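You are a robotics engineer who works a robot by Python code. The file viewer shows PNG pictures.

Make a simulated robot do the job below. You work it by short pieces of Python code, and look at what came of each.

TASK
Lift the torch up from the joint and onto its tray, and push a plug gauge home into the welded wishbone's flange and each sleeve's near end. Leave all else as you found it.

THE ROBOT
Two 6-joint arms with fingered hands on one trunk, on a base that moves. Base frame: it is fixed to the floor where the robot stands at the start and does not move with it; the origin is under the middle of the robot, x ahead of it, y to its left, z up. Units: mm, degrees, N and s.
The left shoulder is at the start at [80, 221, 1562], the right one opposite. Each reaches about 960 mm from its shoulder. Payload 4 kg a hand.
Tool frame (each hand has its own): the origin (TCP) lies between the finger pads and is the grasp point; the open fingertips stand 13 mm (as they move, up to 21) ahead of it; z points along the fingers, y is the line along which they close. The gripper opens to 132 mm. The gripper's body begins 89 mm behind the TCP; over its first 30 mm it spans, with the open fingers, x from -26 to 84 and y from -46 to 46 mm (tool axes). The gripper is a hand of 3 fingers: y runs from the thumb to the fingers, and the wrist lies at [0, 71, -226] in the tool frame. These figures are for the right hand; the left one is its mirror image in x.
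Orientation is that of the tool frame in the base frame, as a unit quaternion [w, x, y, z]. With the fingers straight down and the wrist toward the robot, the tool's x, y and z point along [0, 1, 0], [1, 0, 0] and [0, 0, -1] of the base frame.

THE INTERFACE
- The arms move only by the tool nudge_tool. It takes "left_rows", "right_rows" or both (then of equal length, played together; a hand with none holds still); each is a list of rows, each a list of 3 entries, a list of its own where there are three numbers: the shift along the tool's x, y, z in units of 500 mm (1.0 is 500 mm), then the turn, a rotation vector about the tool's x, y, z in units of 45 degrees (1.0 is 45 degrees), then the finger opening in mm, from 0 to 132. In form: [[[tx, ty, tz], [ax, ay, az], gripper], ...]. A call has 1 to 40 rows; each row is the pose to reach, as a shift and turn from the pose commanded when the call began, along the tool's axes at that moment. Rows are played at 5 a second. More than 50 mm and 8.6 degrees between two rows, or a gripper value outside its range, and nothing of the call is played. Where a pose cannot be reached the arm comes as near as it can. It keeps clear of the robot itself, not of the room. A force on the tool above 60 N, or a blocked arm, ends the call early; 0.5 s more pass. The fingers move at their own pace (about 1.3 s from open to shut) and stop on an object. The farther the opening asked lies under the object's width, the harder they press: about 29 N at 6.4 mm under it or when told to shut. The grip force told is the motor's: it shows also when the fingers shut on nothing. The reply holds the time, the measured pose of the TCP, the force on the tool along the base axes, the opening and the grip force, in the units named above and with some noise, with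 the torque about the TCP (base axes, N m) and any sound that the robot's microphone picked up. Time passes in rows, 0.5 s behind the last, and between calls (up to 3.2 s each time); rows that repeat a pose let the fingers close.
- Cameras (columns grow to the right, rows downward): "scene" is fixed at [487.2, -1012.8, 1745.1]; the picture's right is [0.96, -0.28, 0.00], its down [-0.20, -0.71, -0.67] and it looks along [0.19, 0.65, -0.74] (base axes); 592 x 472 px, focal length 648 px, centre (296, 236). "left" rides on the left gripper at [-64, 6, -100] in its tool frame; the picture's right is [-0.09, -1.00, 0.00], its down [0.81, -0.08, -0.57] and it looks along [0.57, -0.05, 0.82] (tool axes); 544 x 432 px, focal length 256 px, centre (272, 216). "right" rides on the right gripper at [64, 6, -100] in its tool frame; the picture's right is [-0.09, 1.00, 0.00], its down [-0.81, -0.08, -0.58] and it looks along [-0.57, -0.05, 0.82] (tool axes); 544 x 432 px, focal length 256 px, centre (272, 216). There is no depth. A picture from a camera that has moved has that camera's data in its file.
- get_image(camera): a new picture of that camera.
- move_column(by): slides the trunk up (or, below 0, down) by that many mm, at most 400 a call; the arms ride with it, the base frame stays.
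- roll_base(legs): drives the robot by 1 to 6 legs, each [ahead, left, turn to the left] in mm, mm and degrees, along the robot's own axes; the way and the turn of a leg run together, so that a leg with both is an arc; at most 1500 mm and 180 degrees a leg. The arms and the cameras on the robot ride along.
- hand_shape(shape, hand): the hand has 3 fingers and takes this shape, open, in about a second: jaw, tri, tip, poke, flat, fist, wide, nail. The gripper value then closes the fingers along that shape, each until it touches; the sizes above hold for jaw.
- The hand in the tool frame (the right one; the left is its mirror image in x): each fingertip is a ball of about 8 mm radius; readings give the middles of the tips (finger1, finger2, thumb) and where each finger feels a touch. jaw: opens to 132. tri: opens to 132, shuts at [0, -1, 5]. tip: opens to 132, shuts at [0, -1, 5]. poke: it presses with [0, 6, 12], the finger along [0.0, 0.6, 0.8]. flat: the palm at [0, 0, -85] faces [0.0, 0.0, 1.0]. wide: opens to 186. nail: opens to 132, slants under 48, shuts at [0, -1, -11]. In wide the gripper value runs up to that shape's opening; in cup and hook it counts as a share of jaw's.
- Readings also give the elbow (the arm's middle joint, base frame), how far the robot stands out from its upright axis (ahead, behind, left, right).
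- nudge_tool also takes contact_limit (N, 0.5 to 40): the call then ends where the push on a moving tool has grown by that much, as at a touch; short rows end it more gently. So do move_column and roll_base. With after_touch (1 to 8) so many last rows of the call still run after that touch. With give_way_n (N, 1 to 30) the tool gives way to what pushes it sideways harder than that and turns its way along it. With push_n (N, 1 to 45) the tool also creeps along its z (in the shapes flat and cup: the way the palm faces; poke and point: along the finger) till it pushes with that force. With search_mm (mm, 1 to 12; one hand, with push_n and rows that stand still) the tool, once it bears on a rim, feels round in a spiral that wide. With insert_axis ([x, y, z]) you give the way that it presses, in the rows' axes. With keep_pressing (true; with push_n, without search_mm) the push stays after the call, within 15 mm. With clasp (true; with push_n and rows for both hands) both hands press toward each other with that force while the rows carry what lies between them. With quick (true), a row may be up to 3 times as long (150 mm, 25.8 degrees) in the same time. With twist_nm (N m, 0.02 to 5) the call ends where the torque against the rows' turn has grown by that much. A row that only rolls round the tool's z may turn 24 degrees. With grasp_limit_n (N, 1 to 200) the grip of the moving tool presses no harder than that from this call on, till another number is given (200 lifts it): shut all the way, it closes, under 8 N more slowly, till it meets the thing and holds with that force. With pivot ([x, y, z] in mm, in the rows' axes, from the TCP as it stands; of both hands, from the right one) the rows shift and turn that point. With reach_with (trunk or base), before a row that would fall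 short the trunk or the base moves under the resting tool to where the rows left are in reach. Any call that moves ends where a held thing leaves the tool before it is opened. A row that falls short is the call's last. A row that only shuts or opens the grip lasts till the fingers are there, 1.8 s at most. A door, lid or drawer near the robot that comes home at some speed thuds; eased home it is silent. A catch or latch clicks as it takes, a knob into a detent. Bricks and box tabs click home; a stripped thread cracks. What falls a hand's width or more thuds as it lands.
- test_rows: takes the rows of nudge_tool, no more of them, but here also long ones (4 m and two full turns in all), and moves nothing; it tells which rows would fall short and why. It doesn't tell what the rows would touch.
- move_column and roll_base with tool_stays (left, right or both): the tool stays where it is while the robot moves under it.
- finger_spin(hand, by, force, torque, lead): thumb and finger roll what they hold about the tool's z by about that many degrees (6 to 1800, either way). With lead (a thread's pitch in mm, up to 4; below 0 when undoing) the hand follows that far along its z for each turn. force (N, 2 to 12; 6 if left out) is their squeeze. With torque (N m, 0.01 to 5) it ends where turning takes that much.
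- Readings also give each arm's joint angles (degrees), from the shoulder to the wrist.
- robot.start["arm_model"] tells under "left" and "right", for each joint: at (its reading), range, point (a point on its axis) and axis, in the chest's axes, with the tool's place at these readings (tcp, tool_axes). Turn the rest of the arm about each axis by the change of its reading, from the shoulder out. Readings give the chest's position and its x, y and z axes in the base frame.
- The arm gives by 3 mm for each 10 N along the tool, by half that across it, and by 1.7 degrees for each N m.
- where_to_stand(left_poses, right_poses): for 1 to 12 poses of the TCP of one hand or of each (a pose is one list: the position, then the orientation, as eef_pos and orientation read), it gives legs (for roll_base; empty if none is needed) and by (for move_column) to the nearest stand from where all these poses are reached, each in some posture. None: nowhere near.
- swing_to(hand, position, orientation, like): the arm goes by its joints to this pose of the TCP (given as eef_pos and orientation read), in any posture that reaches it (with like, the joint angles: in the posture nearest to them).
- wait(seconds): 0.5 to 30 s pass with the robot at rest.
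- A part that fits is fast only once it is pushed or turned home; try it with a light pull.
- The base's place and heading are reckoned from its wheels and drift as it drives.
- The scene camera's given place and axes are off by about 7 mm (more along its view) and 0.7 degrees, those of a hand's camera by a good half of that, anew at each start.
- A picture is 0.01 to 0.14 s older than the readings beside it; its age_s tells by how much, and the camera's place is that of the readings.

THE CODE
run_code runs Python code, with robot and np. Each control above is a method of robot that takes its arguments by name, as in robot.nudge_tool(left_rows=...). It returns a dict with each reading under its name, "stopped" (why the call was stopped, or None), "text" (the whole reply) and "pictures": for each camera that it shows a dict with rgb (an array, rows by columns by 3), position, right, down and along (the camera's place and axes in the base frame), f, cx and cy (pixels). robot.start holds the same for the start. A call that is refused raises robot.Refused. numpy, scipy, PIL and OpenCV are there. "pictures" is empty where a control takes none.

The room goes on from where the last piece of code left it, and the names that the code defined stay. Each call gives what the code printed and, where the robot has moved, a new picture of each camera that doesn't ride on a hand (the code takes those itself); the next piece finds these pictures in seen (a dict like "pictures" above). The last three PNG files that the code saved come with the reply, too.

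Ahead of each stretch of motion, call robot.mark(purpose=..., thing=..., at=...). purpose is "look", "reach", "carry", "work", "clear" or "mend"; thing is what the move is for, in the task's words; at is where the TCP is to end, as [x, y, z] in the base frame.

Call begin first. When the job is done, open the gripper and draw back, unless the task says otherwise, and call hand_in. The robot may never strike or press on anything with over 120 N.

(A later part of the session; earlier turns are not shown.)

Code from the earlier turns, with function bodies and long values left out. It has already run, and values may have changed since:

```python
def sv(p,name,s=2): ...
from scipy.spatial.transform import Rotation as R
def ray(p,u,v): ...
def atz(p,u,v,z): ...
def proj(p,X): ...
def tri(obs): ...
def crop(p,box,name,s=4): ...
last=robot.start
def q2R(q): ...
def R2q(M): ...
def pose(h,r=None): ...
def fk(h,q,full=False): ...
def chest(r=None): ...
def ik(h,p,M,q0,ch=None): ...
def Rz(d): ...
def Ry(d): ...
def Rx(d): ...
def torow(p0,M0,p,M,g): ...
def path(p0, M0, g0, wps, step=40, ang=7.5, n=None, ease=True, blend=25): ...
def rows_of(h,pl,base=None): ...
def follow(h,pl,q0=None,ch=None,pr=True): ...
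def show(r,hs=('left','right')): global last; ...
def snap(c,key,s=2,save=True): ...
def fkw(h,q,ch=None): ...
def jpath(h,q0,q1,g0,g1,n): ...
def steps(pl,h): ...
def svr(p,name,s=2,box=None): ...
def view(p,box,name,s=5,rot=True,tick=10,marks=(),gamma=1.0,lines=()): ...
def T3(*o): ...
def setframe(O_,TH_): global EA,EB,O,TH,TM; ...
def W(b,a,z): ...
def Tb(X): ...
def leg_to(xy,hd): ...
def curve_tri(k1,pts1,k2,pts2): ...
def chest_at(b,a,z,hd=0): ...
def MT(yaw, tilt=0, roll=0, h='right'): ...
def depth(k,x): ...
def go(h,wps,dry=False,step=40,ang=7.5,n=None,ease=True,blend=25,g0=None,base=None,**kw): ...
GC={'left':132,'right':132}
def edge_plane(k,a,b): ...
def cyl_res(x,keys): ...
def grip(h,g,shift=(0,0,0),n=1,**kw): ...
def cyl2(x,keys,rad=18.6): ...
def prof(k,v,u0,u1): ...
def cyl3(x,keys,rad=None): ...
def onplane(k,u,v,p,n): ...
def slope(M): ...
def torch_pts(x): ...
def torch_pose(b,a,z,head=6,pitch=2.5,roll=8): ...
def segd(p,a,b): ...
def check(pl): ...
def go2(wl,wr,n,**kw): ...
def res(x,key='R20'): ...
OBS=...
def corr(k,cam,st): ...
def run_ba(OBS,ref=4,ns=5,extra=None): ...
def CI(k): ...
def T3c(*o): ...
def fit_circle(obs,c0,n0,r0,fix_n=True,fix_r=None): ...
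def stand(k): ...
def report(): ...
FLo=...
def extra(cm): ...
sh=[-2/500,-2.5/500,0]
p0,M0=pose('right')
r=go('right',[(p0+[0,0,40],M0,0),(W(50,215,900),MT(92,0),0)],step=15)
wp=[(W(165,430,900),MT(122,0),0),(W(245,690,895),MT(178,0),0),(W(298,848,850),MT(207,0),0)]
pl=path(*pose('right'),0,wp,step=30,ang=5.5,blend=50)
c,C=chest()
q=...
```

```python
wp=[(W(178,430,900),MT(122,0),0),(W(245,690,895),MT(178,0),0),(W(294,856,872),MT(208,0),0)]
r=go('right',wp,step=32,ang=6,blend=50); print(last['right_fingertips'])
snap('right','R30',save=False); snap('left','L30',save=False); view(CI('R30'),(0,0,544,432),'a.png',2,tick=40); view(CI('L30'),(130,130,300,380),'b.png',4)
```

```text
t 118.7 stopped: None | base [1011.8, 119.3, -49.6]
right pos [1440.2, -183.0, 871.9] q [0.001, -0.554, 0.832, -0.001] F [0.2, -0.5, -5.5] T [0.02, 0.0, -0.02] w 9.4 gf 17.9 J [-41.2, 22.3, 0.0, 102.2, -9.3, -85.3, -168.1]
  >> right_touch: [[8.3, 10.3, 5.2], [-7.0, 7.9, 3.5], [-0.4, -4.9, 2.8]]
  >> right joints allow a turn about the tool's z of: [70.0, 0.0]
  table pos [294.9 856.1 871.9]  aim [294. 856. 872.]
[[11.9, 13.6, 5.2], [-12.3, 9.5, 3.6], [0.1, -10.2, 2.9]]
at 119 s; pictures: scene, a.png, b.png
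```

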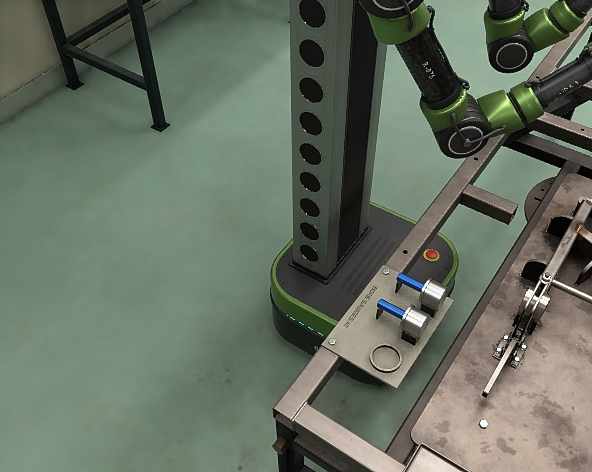

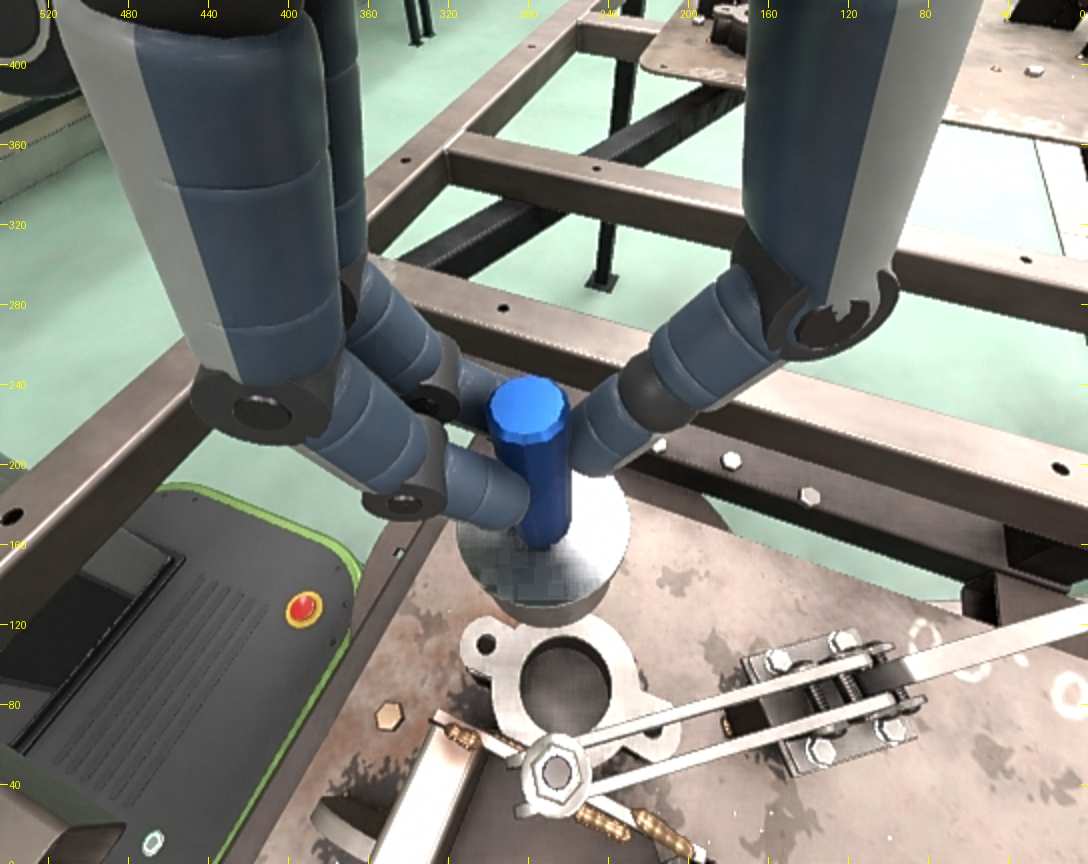

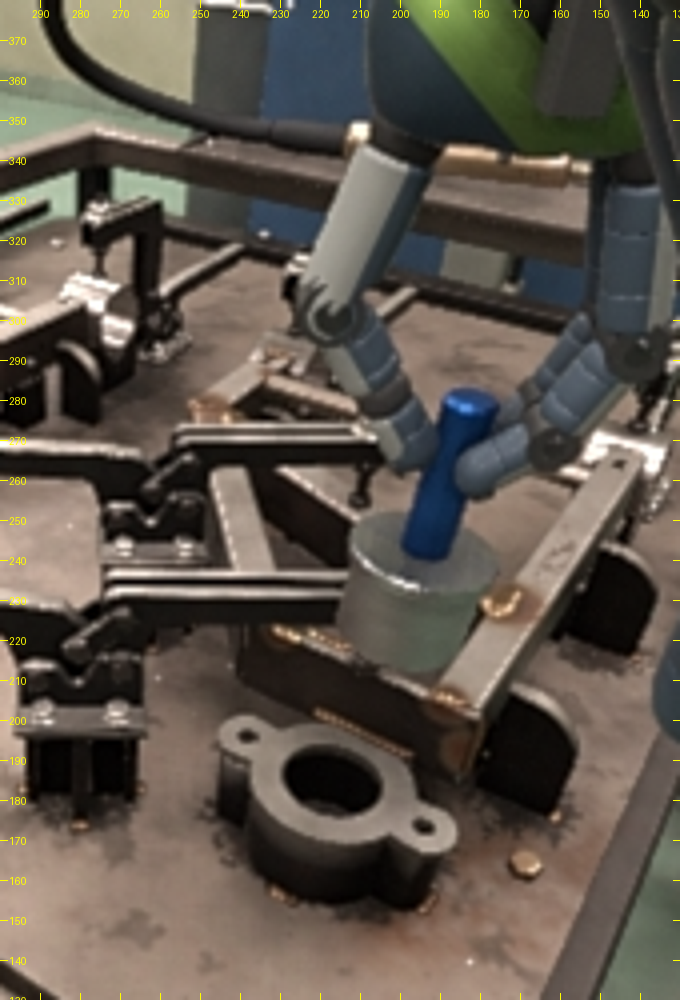

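```python
view('R30',(200,20,330,140),'a.png',8); view('R30',(215,110,330,250),'b.png',7); view('L30',(160,200,230,290),'c.png',11)
```

```text
at 119 s; pictures: a.png, b.png, c.png
```

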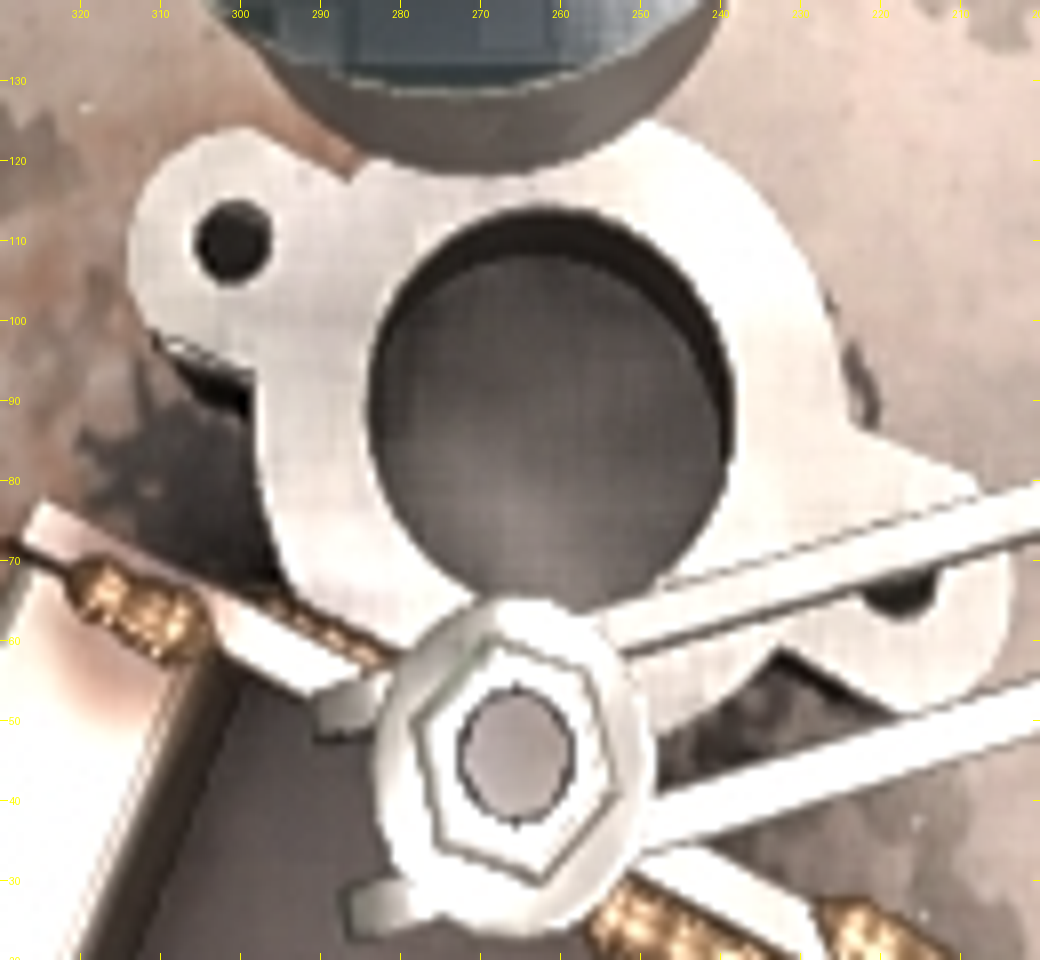

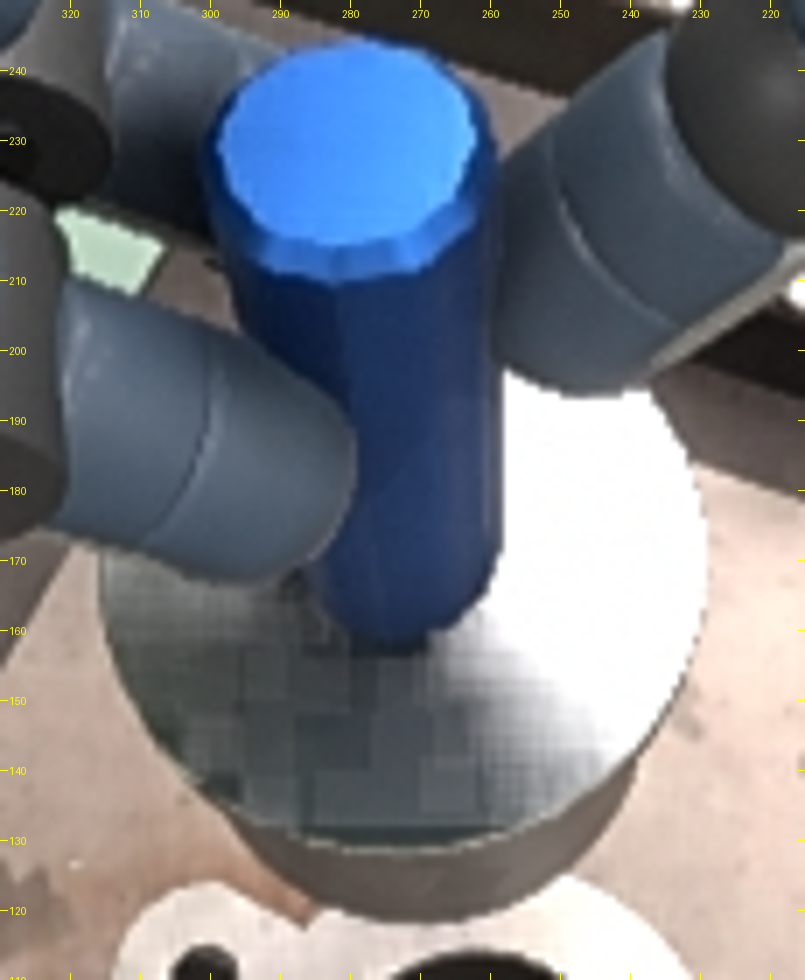

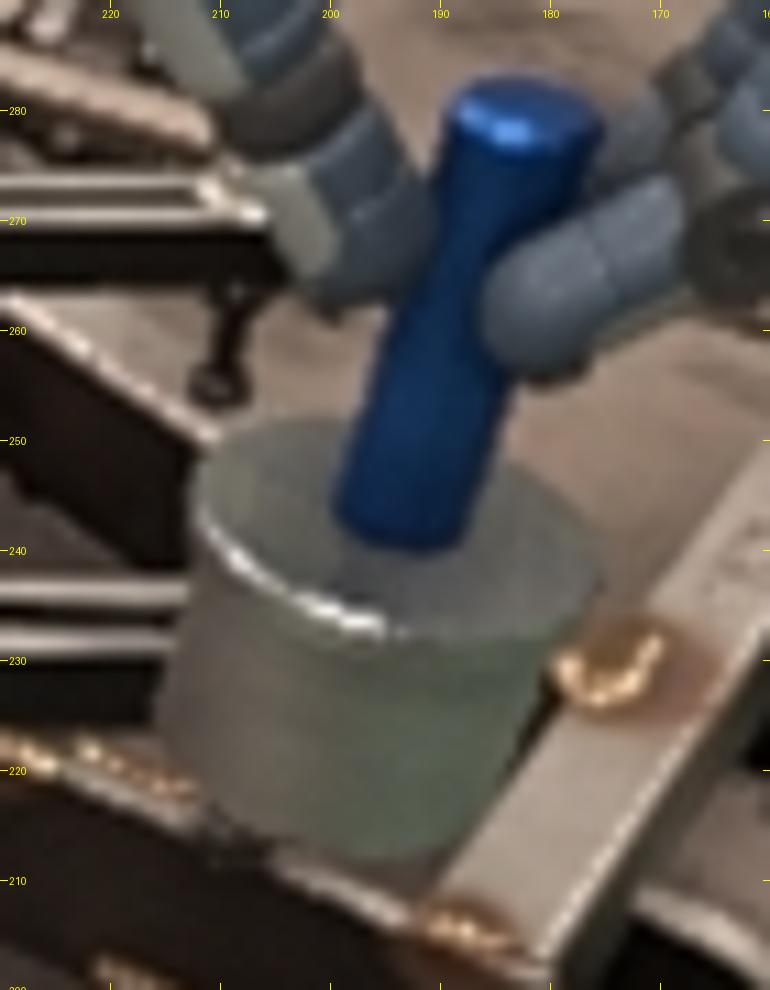

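```python
OBS['ear2'].append(('R30',301,109.8)); OBS['cl1scr'].append(('R30',265.3,45.7)); OBS['rhole'].append(('R30',13.5,198)); OBS['ear'].append(('R30',217.5,67.7))
OBS['ear2']=[o for o in OBS['ear2'] if o[0]!='L15']
OBS['gtop']=[('R30',280.3,230),('L30',182.7,279.8)]
OBS['hexc']=[('R30',349.5,74),('L25',169,163.5)]
cam,st,PT=run_ba(OBS,ref=5,ns=6,extra=extra); report()
FLo['R30']=[(284.3,90),(279,105),(261.5,114.5),(246,108),(237.8,88),(241,75),(277,71)]
print('flange all',fit_circle(FLo,[310,835,691],[0,0,1],23.5))
print('flange R30+L25',fit_circle({k:FLo[k] for k in ('R30','L25')},[310,835,691],[0,0,1],23.5))
GCo={'R30':[(315.8,166),(308,146),(295,134.5),(272,128.5),(250,133.5),(238,143),(229,166),(231.5,184)],'L30':[(212.5,245),(205,251.5),(176,240),(184,232.7),(197,233),(208,238.5)]}
print('collar',fit_circle(GCo,[295,856,832],[0,0,1],25.7,fix_r=25.7))
p0,M0=pose('right'); print(Tb(p0))
for u,v in [(245,66.3),(200,80)]: print('arm edge',Tb(atz(CI('R30'),u,v,768)))
print('washer',Tb(atz(CI('R30'),265,65.3,770)))
```

```text
{'L': [-0.43, 0.04, -0.14, 1.67, 1.34, -5.85], 'R': [0.07, 0.14, 0.1, 0.28, -1.22, -1.86], 'S': [-0.43, 0.05, 0.15, -6.28, -9.14, 2.67]}
[[ 5.8 12.5  0.2]
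 [-1.9  1.2  0.4]
 [-3.5  3.8  0.2]
 [-0.6  1.9 -0.2]
 [ 1.7  0.7 -0. ]
 [ 0.  -0.   0. ]]
bolt1 [  6.5 170.1 729.9] []
bolt2 [  6.8 371.7 729.6] []
pbolt [300.1 225.3 646.7] []
hole [ 11.6 447.4 720.6] []
corner [ -6.7   4.6 717.3] []
trayNL [230.2  87.  731.9] [('R25', -2.3, 0.1)]
clampend [279.7 250.6 697.2] [('R2', 0.3, 1.4)]
clN [279.9 487.  795.2] [('R1', -0.2, 1.6)]
clF [527.5 483.2 790.7] [('L20', 0.2, -1.3), ('L17', -0.1, 1.3), ('R2', -1.0, 1.8), ('L24', -0.9, -1.7)]
cl1scr [322.  799.7 786.9] [('L2', -0.8, 1.9)]
cl2scr [386.3 669.4 786.5] [('L24', 0.3, 3.1)]
ear [358.7 837.  688.1] []
rhole [ 534.7 1045.   721.4] []
hexb [598.6 792.8 647.6] [('R11', -1.9, -0.0)]
spat [617.8 792.2 644.8] []
dotR [588.2 958.6 760.2] [('R3', -0.2, 1.3)]
dot2 [573.2 898.9 707.8] []
rhole2 [ 535.7 1253.4  723.7] []
slotF [522.6 528.3 726.3] []
slotN [278.4 528.  728.5] []
rodF [508.9 546.4 724.8] []
rodN [291.7 546.2 721.5] [('L17', -1.5, 0.3), ('S0', 1.6, 0.5)]
slF [507.4 482.2 697.1] [('R2', 1.3, -0.9)]
Vtop [ 52.8 188.2 823.6] []
ear2 [268.2 840.4 690.2] []
Vcol2 [ 28.  207.2 763.4] []
gtop [292.  853.8 888. ] []
hexc [227.  792.9 648.6] []
flange all (array([313.1, 838.7, 688.7,  23.2,   0. ,   0. ,   0. ]), np.float64(1.29))
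flange R30+L25 (array([313.3, 838.9, 690. ,  23. ,   0. ,   0. ,   0. ]), np.float64(0.91))
collar (array([294.9, 855.3, 832.2,  25.7,   0. ,   0. ,   0. ]), np.float64(1.05))
[294.9 856.1 871.9]
arm edge [330.9 816.8 768. ]
arm edge [357.6 836.9 768. ]
washer [318.4 810.9 770. ]
at 119 s; pictures: none, as the robot has not moved
```

```python
p0,M0=pose('right')
ax_w=W(294.9,855.3,832.2)-PT['gtop']; ax_w/=np.linalg.norm(ax_w)
ax_t=M0.T@ax_w; col_t=M0.T@(W(294.9,855.3,832.2)-p0); bot_t=col_t+ax_t*40.5
print(ax_t*100,col_t,bot_t)
def align(M,ax_t,target):
    a=M@ax_t; v=np.cross(a,target); s=np.linalg.norm(v)
    return R.from_rotvec(v/s*np.arcsin(s)).as_matrix()@M
Mf=align(M0,ax_t,np.array([0,0,-1.]))
def atb(b,a,z): return W(b,a,z)-Mf@bot_t
nb,na=-0.602,0.8
wp=[(atb(313.2+nb*9,838.8+na*9,765),Mf,0),(atb(313.2+nb*7,838.8+na*7,708),Mf,0),(atb(313.2,838.8,696),Mf,0)]
robot.mark(purpose="carry",thing="plug gauge",at=[float(x) for x in atb(313.2,838.8,653)])
pl=go('right',wp,dry=True,step=12,blend=6)
r=go('right',wp,step=12,blend=6,contact_limit=5); print(last['right_fingertips'])
snap('right','R31',save=False); snap('left','L31',save=False); view(CI('R31'),(180,60,380,260),'a.png',5); view(CI('L31'),(170,150,270,260),'b.png',9)
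```

```text
[ 0.1 -5.6 99.8] [ 0.7  0.5 39.7] [ 0.8 -1.8 80.1]
rows 11 worst 7.443733657713584e-13 q [ -37.5   20.5    0.    88.4   -6.5  -72.7 -169.4]
t 124.1 stopped: None | base [1011.8, 119.3, -49.6]
right pos [1440.2, -210.2, 778.2] q [-0.016, -0.553, 0.833, 0.026] F [-0.6, 0.3, -6.1] T [-0.03, -0.03, 0.01] w 9.1 gf 18.4 J [-37.7, 20.1, 0.0, 89.4, -6.8, -73.4, -169.1]
  >> right_touch: [[8.7, 9.7, 5.7], [-7.1, 7.3, 3.7], [1.2, -5.2, 2.7]]
  >> right joints allow a turn about the tool's z of: [90.0, 0.0]
  table pos [315.9 838.8 778.2]  aim [315.3 840.7 776.1]
[[11.9, 13.6, 5.2], [-12.3, 9.5, 3.6], [-0.1, -10.5, 2.6]]
at 124 s; pictures: scene, a.png, b.png
```

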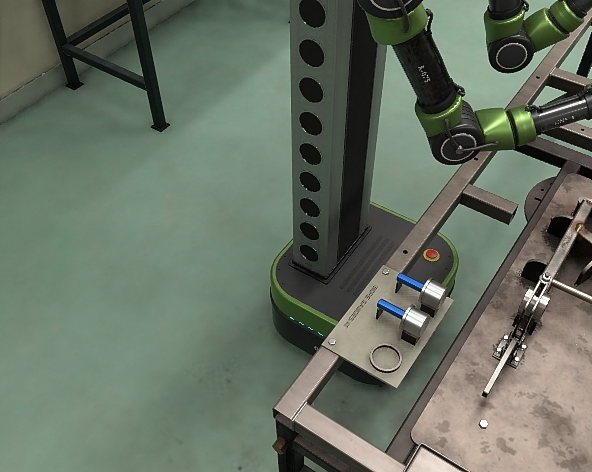

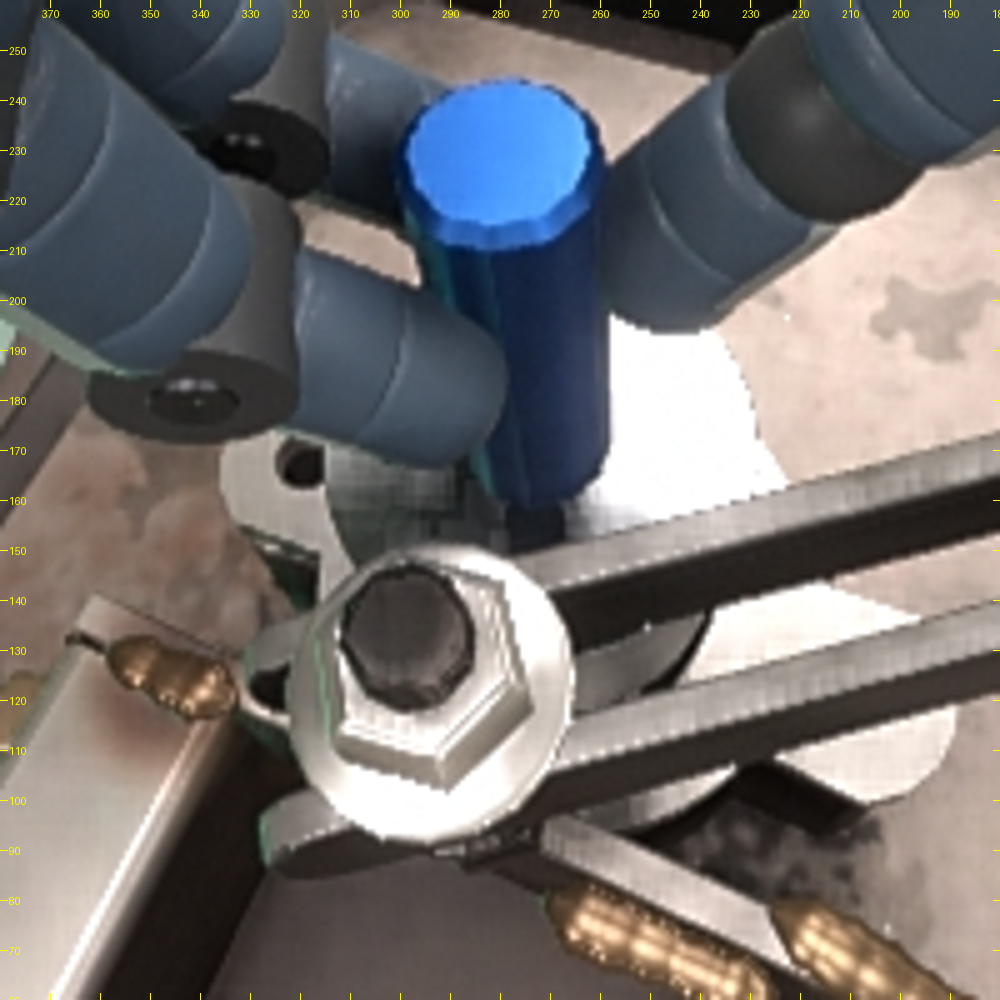

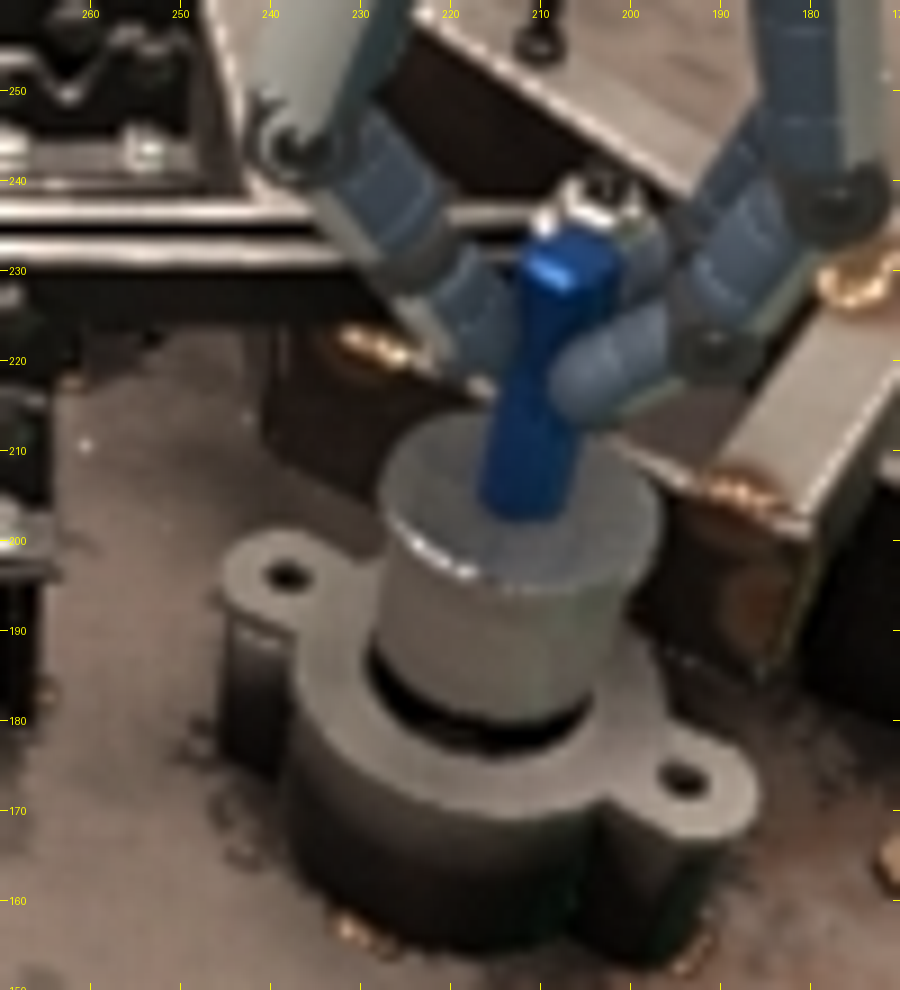

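```python
print(proj(CI('R31'),PT['ear2']),(319.7,167),proj(CI('R31'),PT['cl1scr']),(298.5,132.7),proj(CI('L31'),PT['ear2']),(194.3,173.5),proj(CI('L31'),PT['ear']),(238,196))
print(T3c(('R31',280,230),('L31',206.7,231.5)))
print(fit_circle({'R31':[(315,166),(311,151),(229,170),(231.5,184)],'L31':[(228,205),(220,214),(196.7,203),(202,195.7),(212,194.7),(222,199)]},[313,838,738],[0,0,1],25.7,fix_r=25.7))
p0,M0=pose('right'); print(Tb(p0+M0@bot_t),Tb(p0+M0@col_t),TM.T@M0@ax_t*100)
print(T3c(('R31',319.7,167),('L31',194.3,173.5)),Tb(PT['ear2']))
```

```text
[319.1 168.7] (319.7, 167) [298.9 133.5] (298.5, 132.7) [194.6 173.9] (194.3, 173.5) [238.6 195.9] (238, 196)
(array([313.3, 837.4, 793.1]), [array([0.5, 0. ]), array([0.1, 0. ])])
(array([312.9, 837.8, 737.5,  25.7,   0. ,   0. ,   0. ]), np.float64(0.72))
[313.4 836.8 698.1] [313.6 836.9 738.6] [  -0.5   -0.1 -100. ]
(array([267.7, 839.4, 688.6]), [array([0.1, 0. ]), array([0.1, 0. ])]) [268.2 840.4 690.2]
at 124 s; pictures: none, as the robot has not moved
```

```python
p0,M0=pose('right')
robot.mark(purpose="work",thing="plug gauge",at=[float(x) for x in p0-[0,0,45]])
r=go('right',[(p0+TM@[0,.8,-6],M0,0),(p0+TM@[0,.8,-52],M0,0)],step=6,blend=2,ease=False,contact_limit=11); print(last['right_fingertips'])
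snap('right','R32',save=False); snap('left','L32',save=False); view(CI('R32'),(180,60,380,260),'a.png',5); view(CI('L32'),(170,150,270,260),'b.png',9)
```

```text
t 127.0 stopped: stopped in row 9 (right hand): the force on the tool changed by as much as was asked; the commanded pose now lies on the row's line, as far along as the tool got | base [1011.8, 119.3, -49.6]
right pos [1442.0, -209.2, 733.7] q [-0.016, -0.553, 0.833, 0.026] F [-0.3, -0.7, -1.8] T [0.02, 0.01, -0.01] w 9.1 gf 18.3 J [-37.9, 19.2, 0.0, 83.4, -7.2, -66.6, -168.1]
  >> right_touch: [[8.0, 9.9, 4.7], [-6.6, 7.8, 4.3], [0.1, -4.9, 3.5]]
  >> right joints allow a turn about the tool's z of: [110.0, 0.0]
  >> stopped in row 9 (right hand): the force on the tool changed by as much as was asked; the commanded pose now lies on the row's line, as far along as the tool got
  table pos [316.3 840.9 733.7]  aim [315.9 839.6 726.2]
[[11.9, 13.0, 4.8], [-12.3, 9.5, 3.6], [-0.1, -10.5, 2.6]]
at 127 s; pictures: scene, a.png, b.png
```

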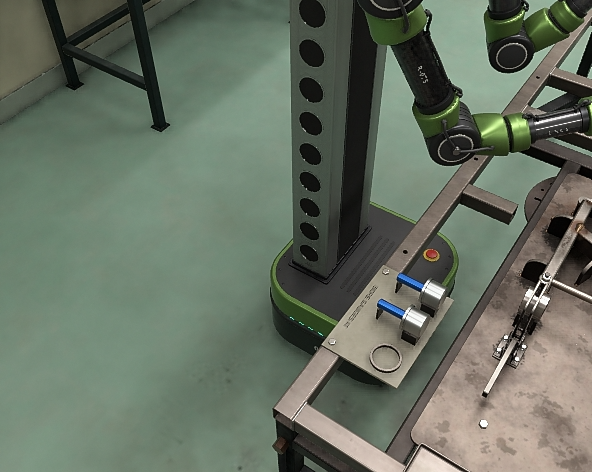

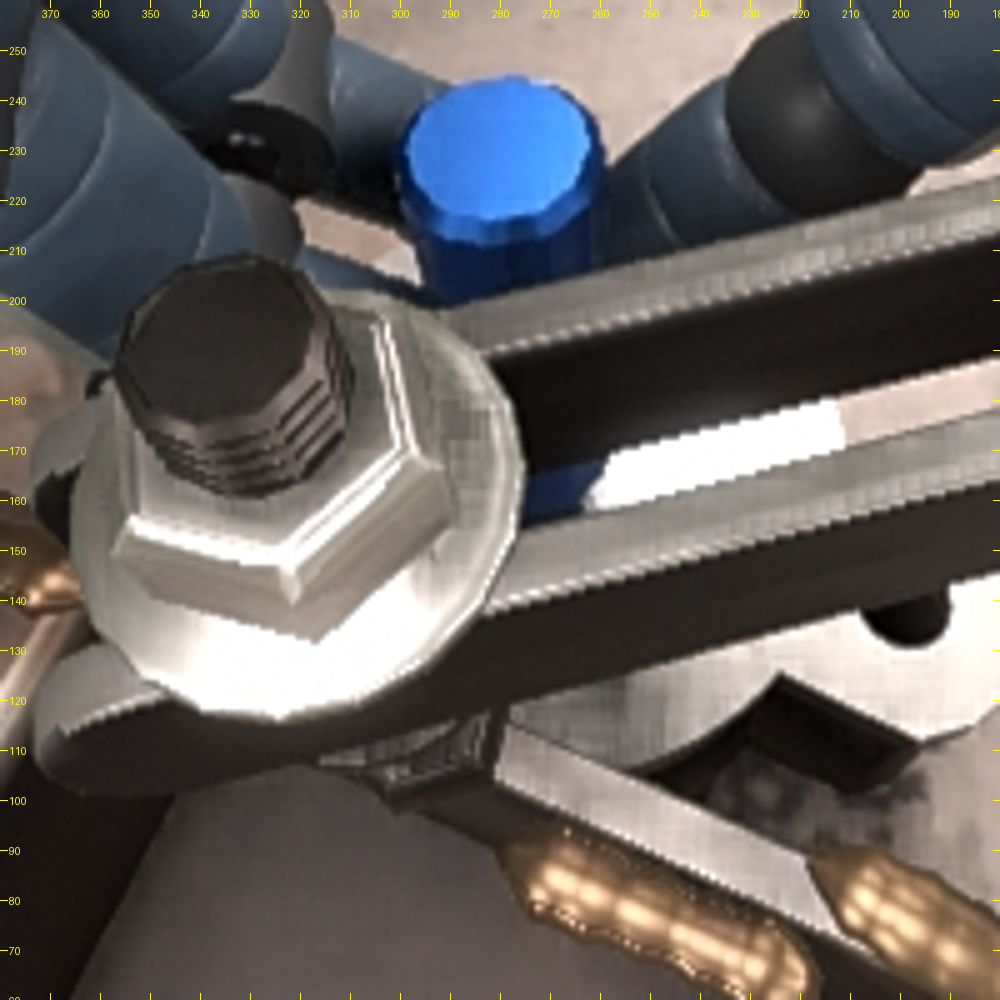

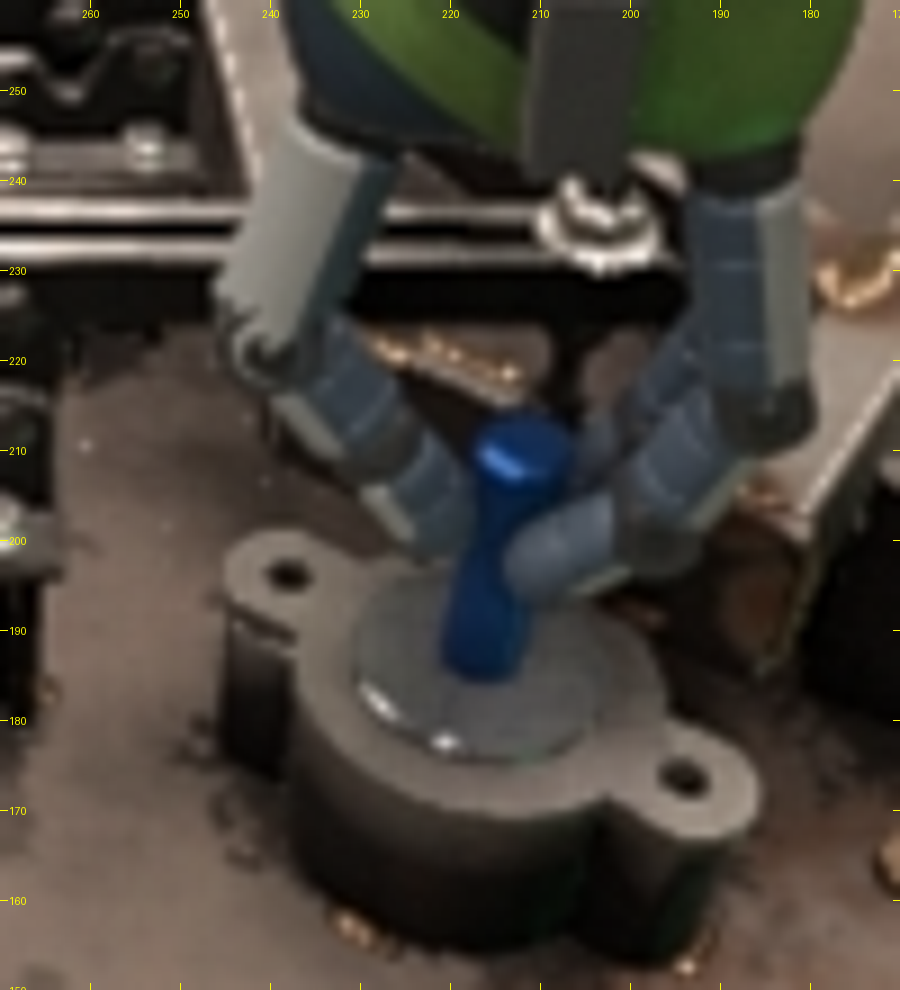

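```python
p0,M0=pose('right')
robot.mark(purpose="clear",thing="plug gauge",at=[float(x) for x in p0+[0,0,110]])
pl=[(p0,M0,20),(p0,M0,30),(p0+TM@[-.6,.8,10],M0,32),(p0+TM@[-1.8,2.4,30],M0,34),(p0+TM@[-4,4,58],M0,34),(p0+TM@[-10,4,88],M0,34),(p0+TM@[-22,-4,112],M0@Rz(4),34)]
wp=[(W(225,690,868),MT(172,0),34),(W(160,470,865),MT(112,0),36),(W(80,352,850),MT(90,0),36)]
pl+=path(*pl[-1][:2],34,wp,step=36,ang=7,blend=50)[0:]
q=np.array(last['right_joint angles'])
for p,M,g in pl:
    q,e=ik('right',p,M,q); print(Tb(p),q,round(e,1))
print(steps(pl,'right'),len(pl))
```

```text
[316.3 840.9 733.7] [ -37.4   19.8    0.    82.4   -6.7  -66.3 -168.5] 0.0
[316.3 840.9 733.7] [ -37.4   19.8    0.    82.4   -6.7  -66.3 -168.5] 0.0
[315.7 841.7 743.7] [ -37.5   20.     0.    83.8   -6.7  -67.8 -168.6] 0.0
[314.5 843.3 763.7] [ -37.7   20.5    0.    86.4   -6.7  -71.  -168.7] 0.0
[312.3 844.9 791.7] [ -38.    21.3    0.    89.9   -6.8  -75.3 -169. ] 0.0
[306.3 844.9 821.7] [ -38.4   22.     0.    94.1   -6.9  -80.2 -169.2] 0.0
[294.3 836.9 845.7] [ -39.1   21.6    0.    99.2   -9.8  -85.4 -165.8] 0.0
[286.9 821.2 848.1] [ -38.8   19.5    0.   102.7  -11.6  -87.  -163.6] 0.0
[272.1 789.8 852.8] [ -37.9   15.5    0.   109.3  -15.3  -90.  -159.5] 0.0
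[257.3 758.5 857.6] [ -36.9   11.8    0.   115.4  -18.9  -92.9 -155.8] 0.0
[242.7 727.3 862.2] [ -35.7    8.2    0.   120.9  -22.3  -95.6 -152.3] 0.0
[230.1 697.8 865.5] [ -34.3    5.     0.   125.5  -25.6  -97.8 -149. ] 0.0
[219.7 670.3 867.2] [ -32.5    2.6    0.   128.8  -28.5 -100.2 -145.9] 0.0
[211.6 644.7 867.4] [ -30.5    0.6    0.   131.1  -31.  -102.3 -143. ] 0.0
[204.2 619.8 867. ] [ -28.1   -1.2    0.   133.   -33.4 -104.2 -140.2] 0.0
[196.9 594.8 866.7] [ -25.5   -2.8    0.   134.7  -35.4 -106.  -137.6] 0.0
[189.5 569.9 866.4] [ -22.4   -4.3    0.   136.2  -37.3 -107.7 -135.2] 0.0
[182.1 544.9 866. ] [ -19.    -5.6    0.   137.5  -38.9 -109.2 -133.1] 0.0
[174.8 520.  865.7] [ -15.2   -6.7    0.   138.5  -40.2 -110.6 -131.2] 0.0
[166.7 494.8 865.2] [ -11.    -7.7    0.   139.3  -41.4 -111.8 -129.6] 0.0
[155.2 468.6 863.7] [  -6.3   -9.1    0.   140.3  -42.2 -112.6 -128. ] 0.0
[139.8 441.1 861.2] [  -0.8  -11.1    0.   141.7  -41.9 -112.  -127.6] 0.0
[121.  412.5 857.7] [   5.6  -13.5    0.   142.9  -41.2 -110.7 -127.5] 0.0
[101.5 383.7 854. ] [  12.8  -15.4    0.   143.8  -40.2 -108.9 -127.9] 0.0
[ 86.8 362.1 851.3] [  18.6  -16.4    0.   144.   -39.3 -107.4 -128.5] 0.0
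[ 80. 352. 850.] [  21.4  -16.7    0.   144.   -38.8 -106.7 -128.9] 0.0
(np.float64(34.98966579469764), np.float64(6.8035461267467605)) 26
at 127 s; pictures: none, as the robot has not moved
```

```python
pL,ML_=pose('left')
tl=(W(365,800,925),MT(-172,14,h='left'),132)
pll=[(pL,ML_,132)]*10+path(pL,ML_,132,[tl],n=16)
q=np.array(last['left_joint angles']); c,C=chest()
for p,M,g in pll[10::3]:
    q,e=ik('left',p,M,q); J=fk('left',q,True)[2]; print(Tb(p),q,round(e,1),Tb(c+C@J[3]),Tb(c+C@J[5]))
    assert e<1
r=robot.nudge_tool(left_rows=rows_of('left',pll),right_rows=rows_of('right',pl),grasp_limit_n=200); GC['right']=36; show(r)
snap('right','R33',save=False); snap('left','L33',save=False); view(CI('R33'),(0,0,544,432),'a.png',2,tick=40); view(CI('L33'),(0,0,544,432),'b.png',2,tick=40)
print(Tb(pose('right')[0]))
```

```text
[ 264.  1079.   944.1] [  24.9   11.9    0.   132.1    8.9 -102.2 -165.6] 0.0 [-34.9 991.9 908.2] [ 173.7 1094.1 1162.1]
[ 285.5 1019.7  940.1] [  15.4   11.6    0.   131.4    5.4 -101.  -162.9] 0.0 [-29.3 973.9 907.8] [ 197.  1041.3 1158.2]
[307.  960.3 936. ] [   6.3   12.6    0.   129.     2.2  -99.4 -160.3] 0.0 [-19.4 957.  909.9] [ 220.8  988.4 1154.3]
[328.5 900.9 931.9] [  -2.1   14.7    0.   124.8   -0.5  -97.5 -158.1] 0.0 [ -5.4 939.4 914.5] [ 245.1  935.2 1150.5]
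[350.  841.6 927.8] [  -9.5   17.8    0.   119.2   -2.5  -95.  -156.3] 0.0 [ 11.7 919.7 922.2] [ 269.9  881.8 1146.6]
[365. 800. 925.] [ -14.    20.5    0.   114.3   -3.4  -92.9 -155.4] 0.0 [ 25.  904.4 929.7] [ 287.5  844.2 1143.9]
t 134.2 stopped: None | base [1011.8, 119.3, -49.6]
left pos [1440.2, -273.1, 925.9] q [-0.111, -0.399, 0.909, -0.047] F [-0.5, 0.1, 0.8] T [-0.02, 0.0, 0.01] w 131.7 gf 0.0 J [-13.9, 19.9, 0.0, 115.3, -3.2, -93.3, -155.6]
right pos [914.1, -339.3, 848.2] q [0.0, 0.424, 0.906, 0.003] F [-0.3, 0.8, -0.5] T [0.0, -0.03, 0.02] w 34.5 gf 0.1 J [21.5, -17.4, 0.0, 144.4, -38.5, -106.2, -128.9]
  >> left joints allow a turn about the tool's z of: [20.0, -50.0]
  >> right joints allow a turn about the tool's z of: [10.0, -20.0]
[ 80.9 350.8 848.2]
at 134 s; pictures: scene, a.png, b.png
```

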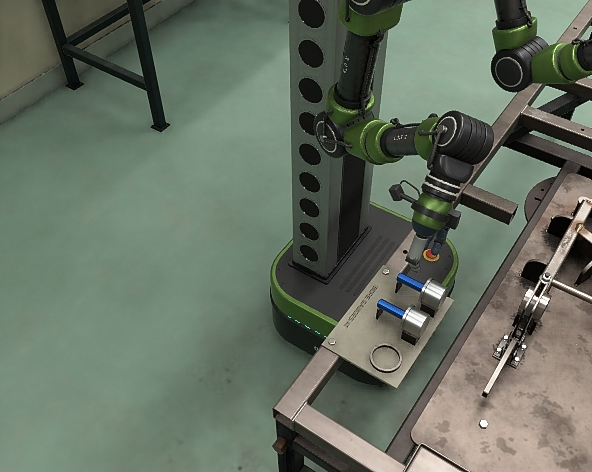

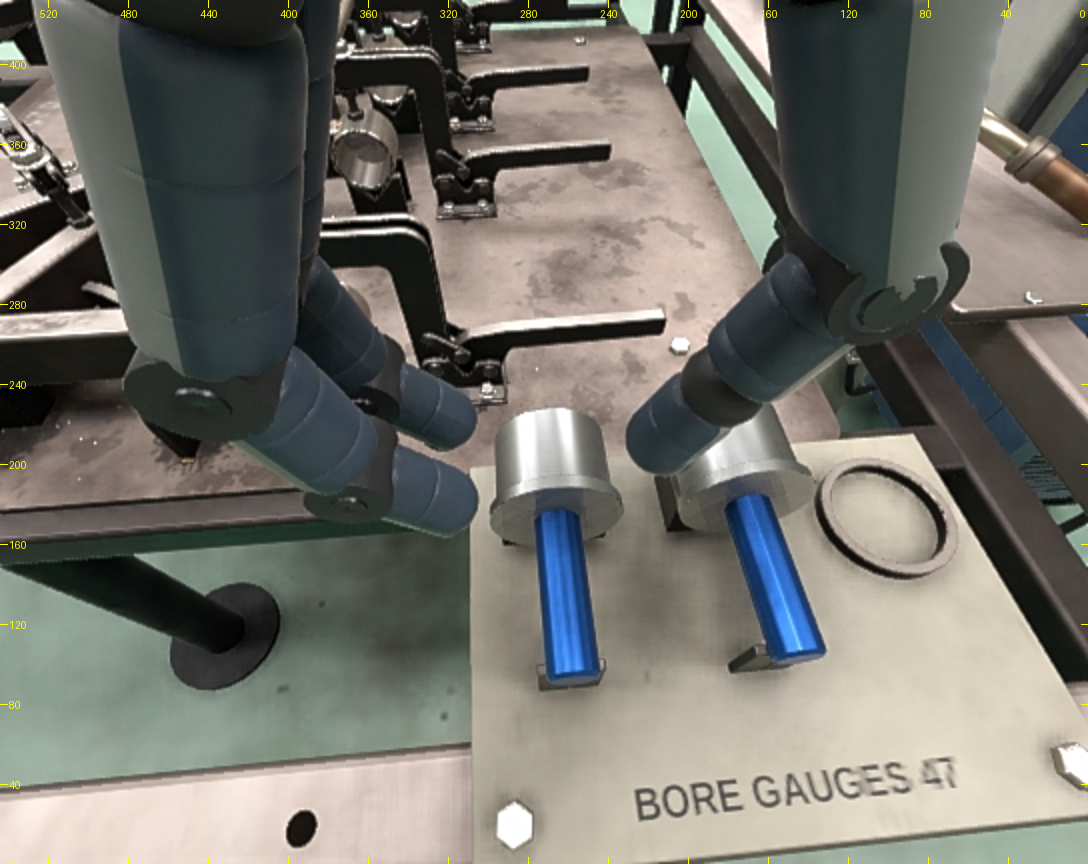

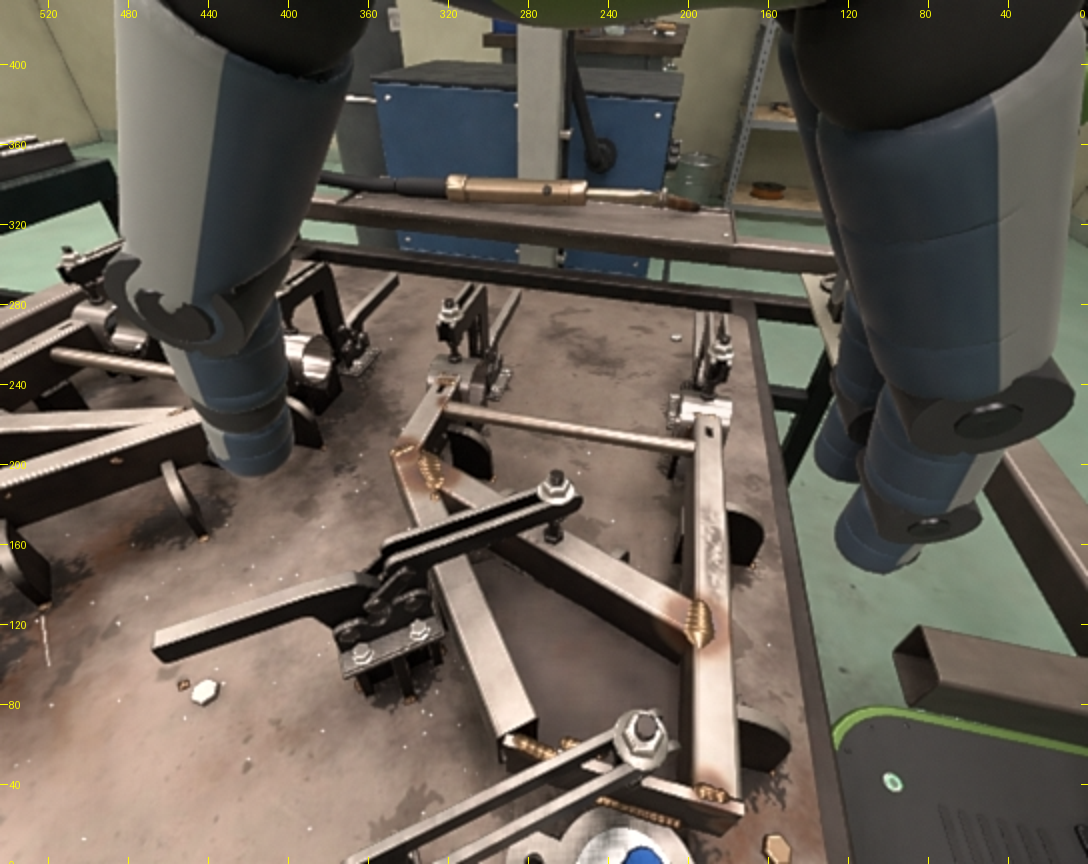

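```python
view('R33',(120,80,310,240),'a.png',6); view('R33',(330,310,400,410),'b.png',10); view('L33',(160,190,350,300),'c.png',6)
```

```text
at 134 s; pictures: a.png, b.png, c.png
```

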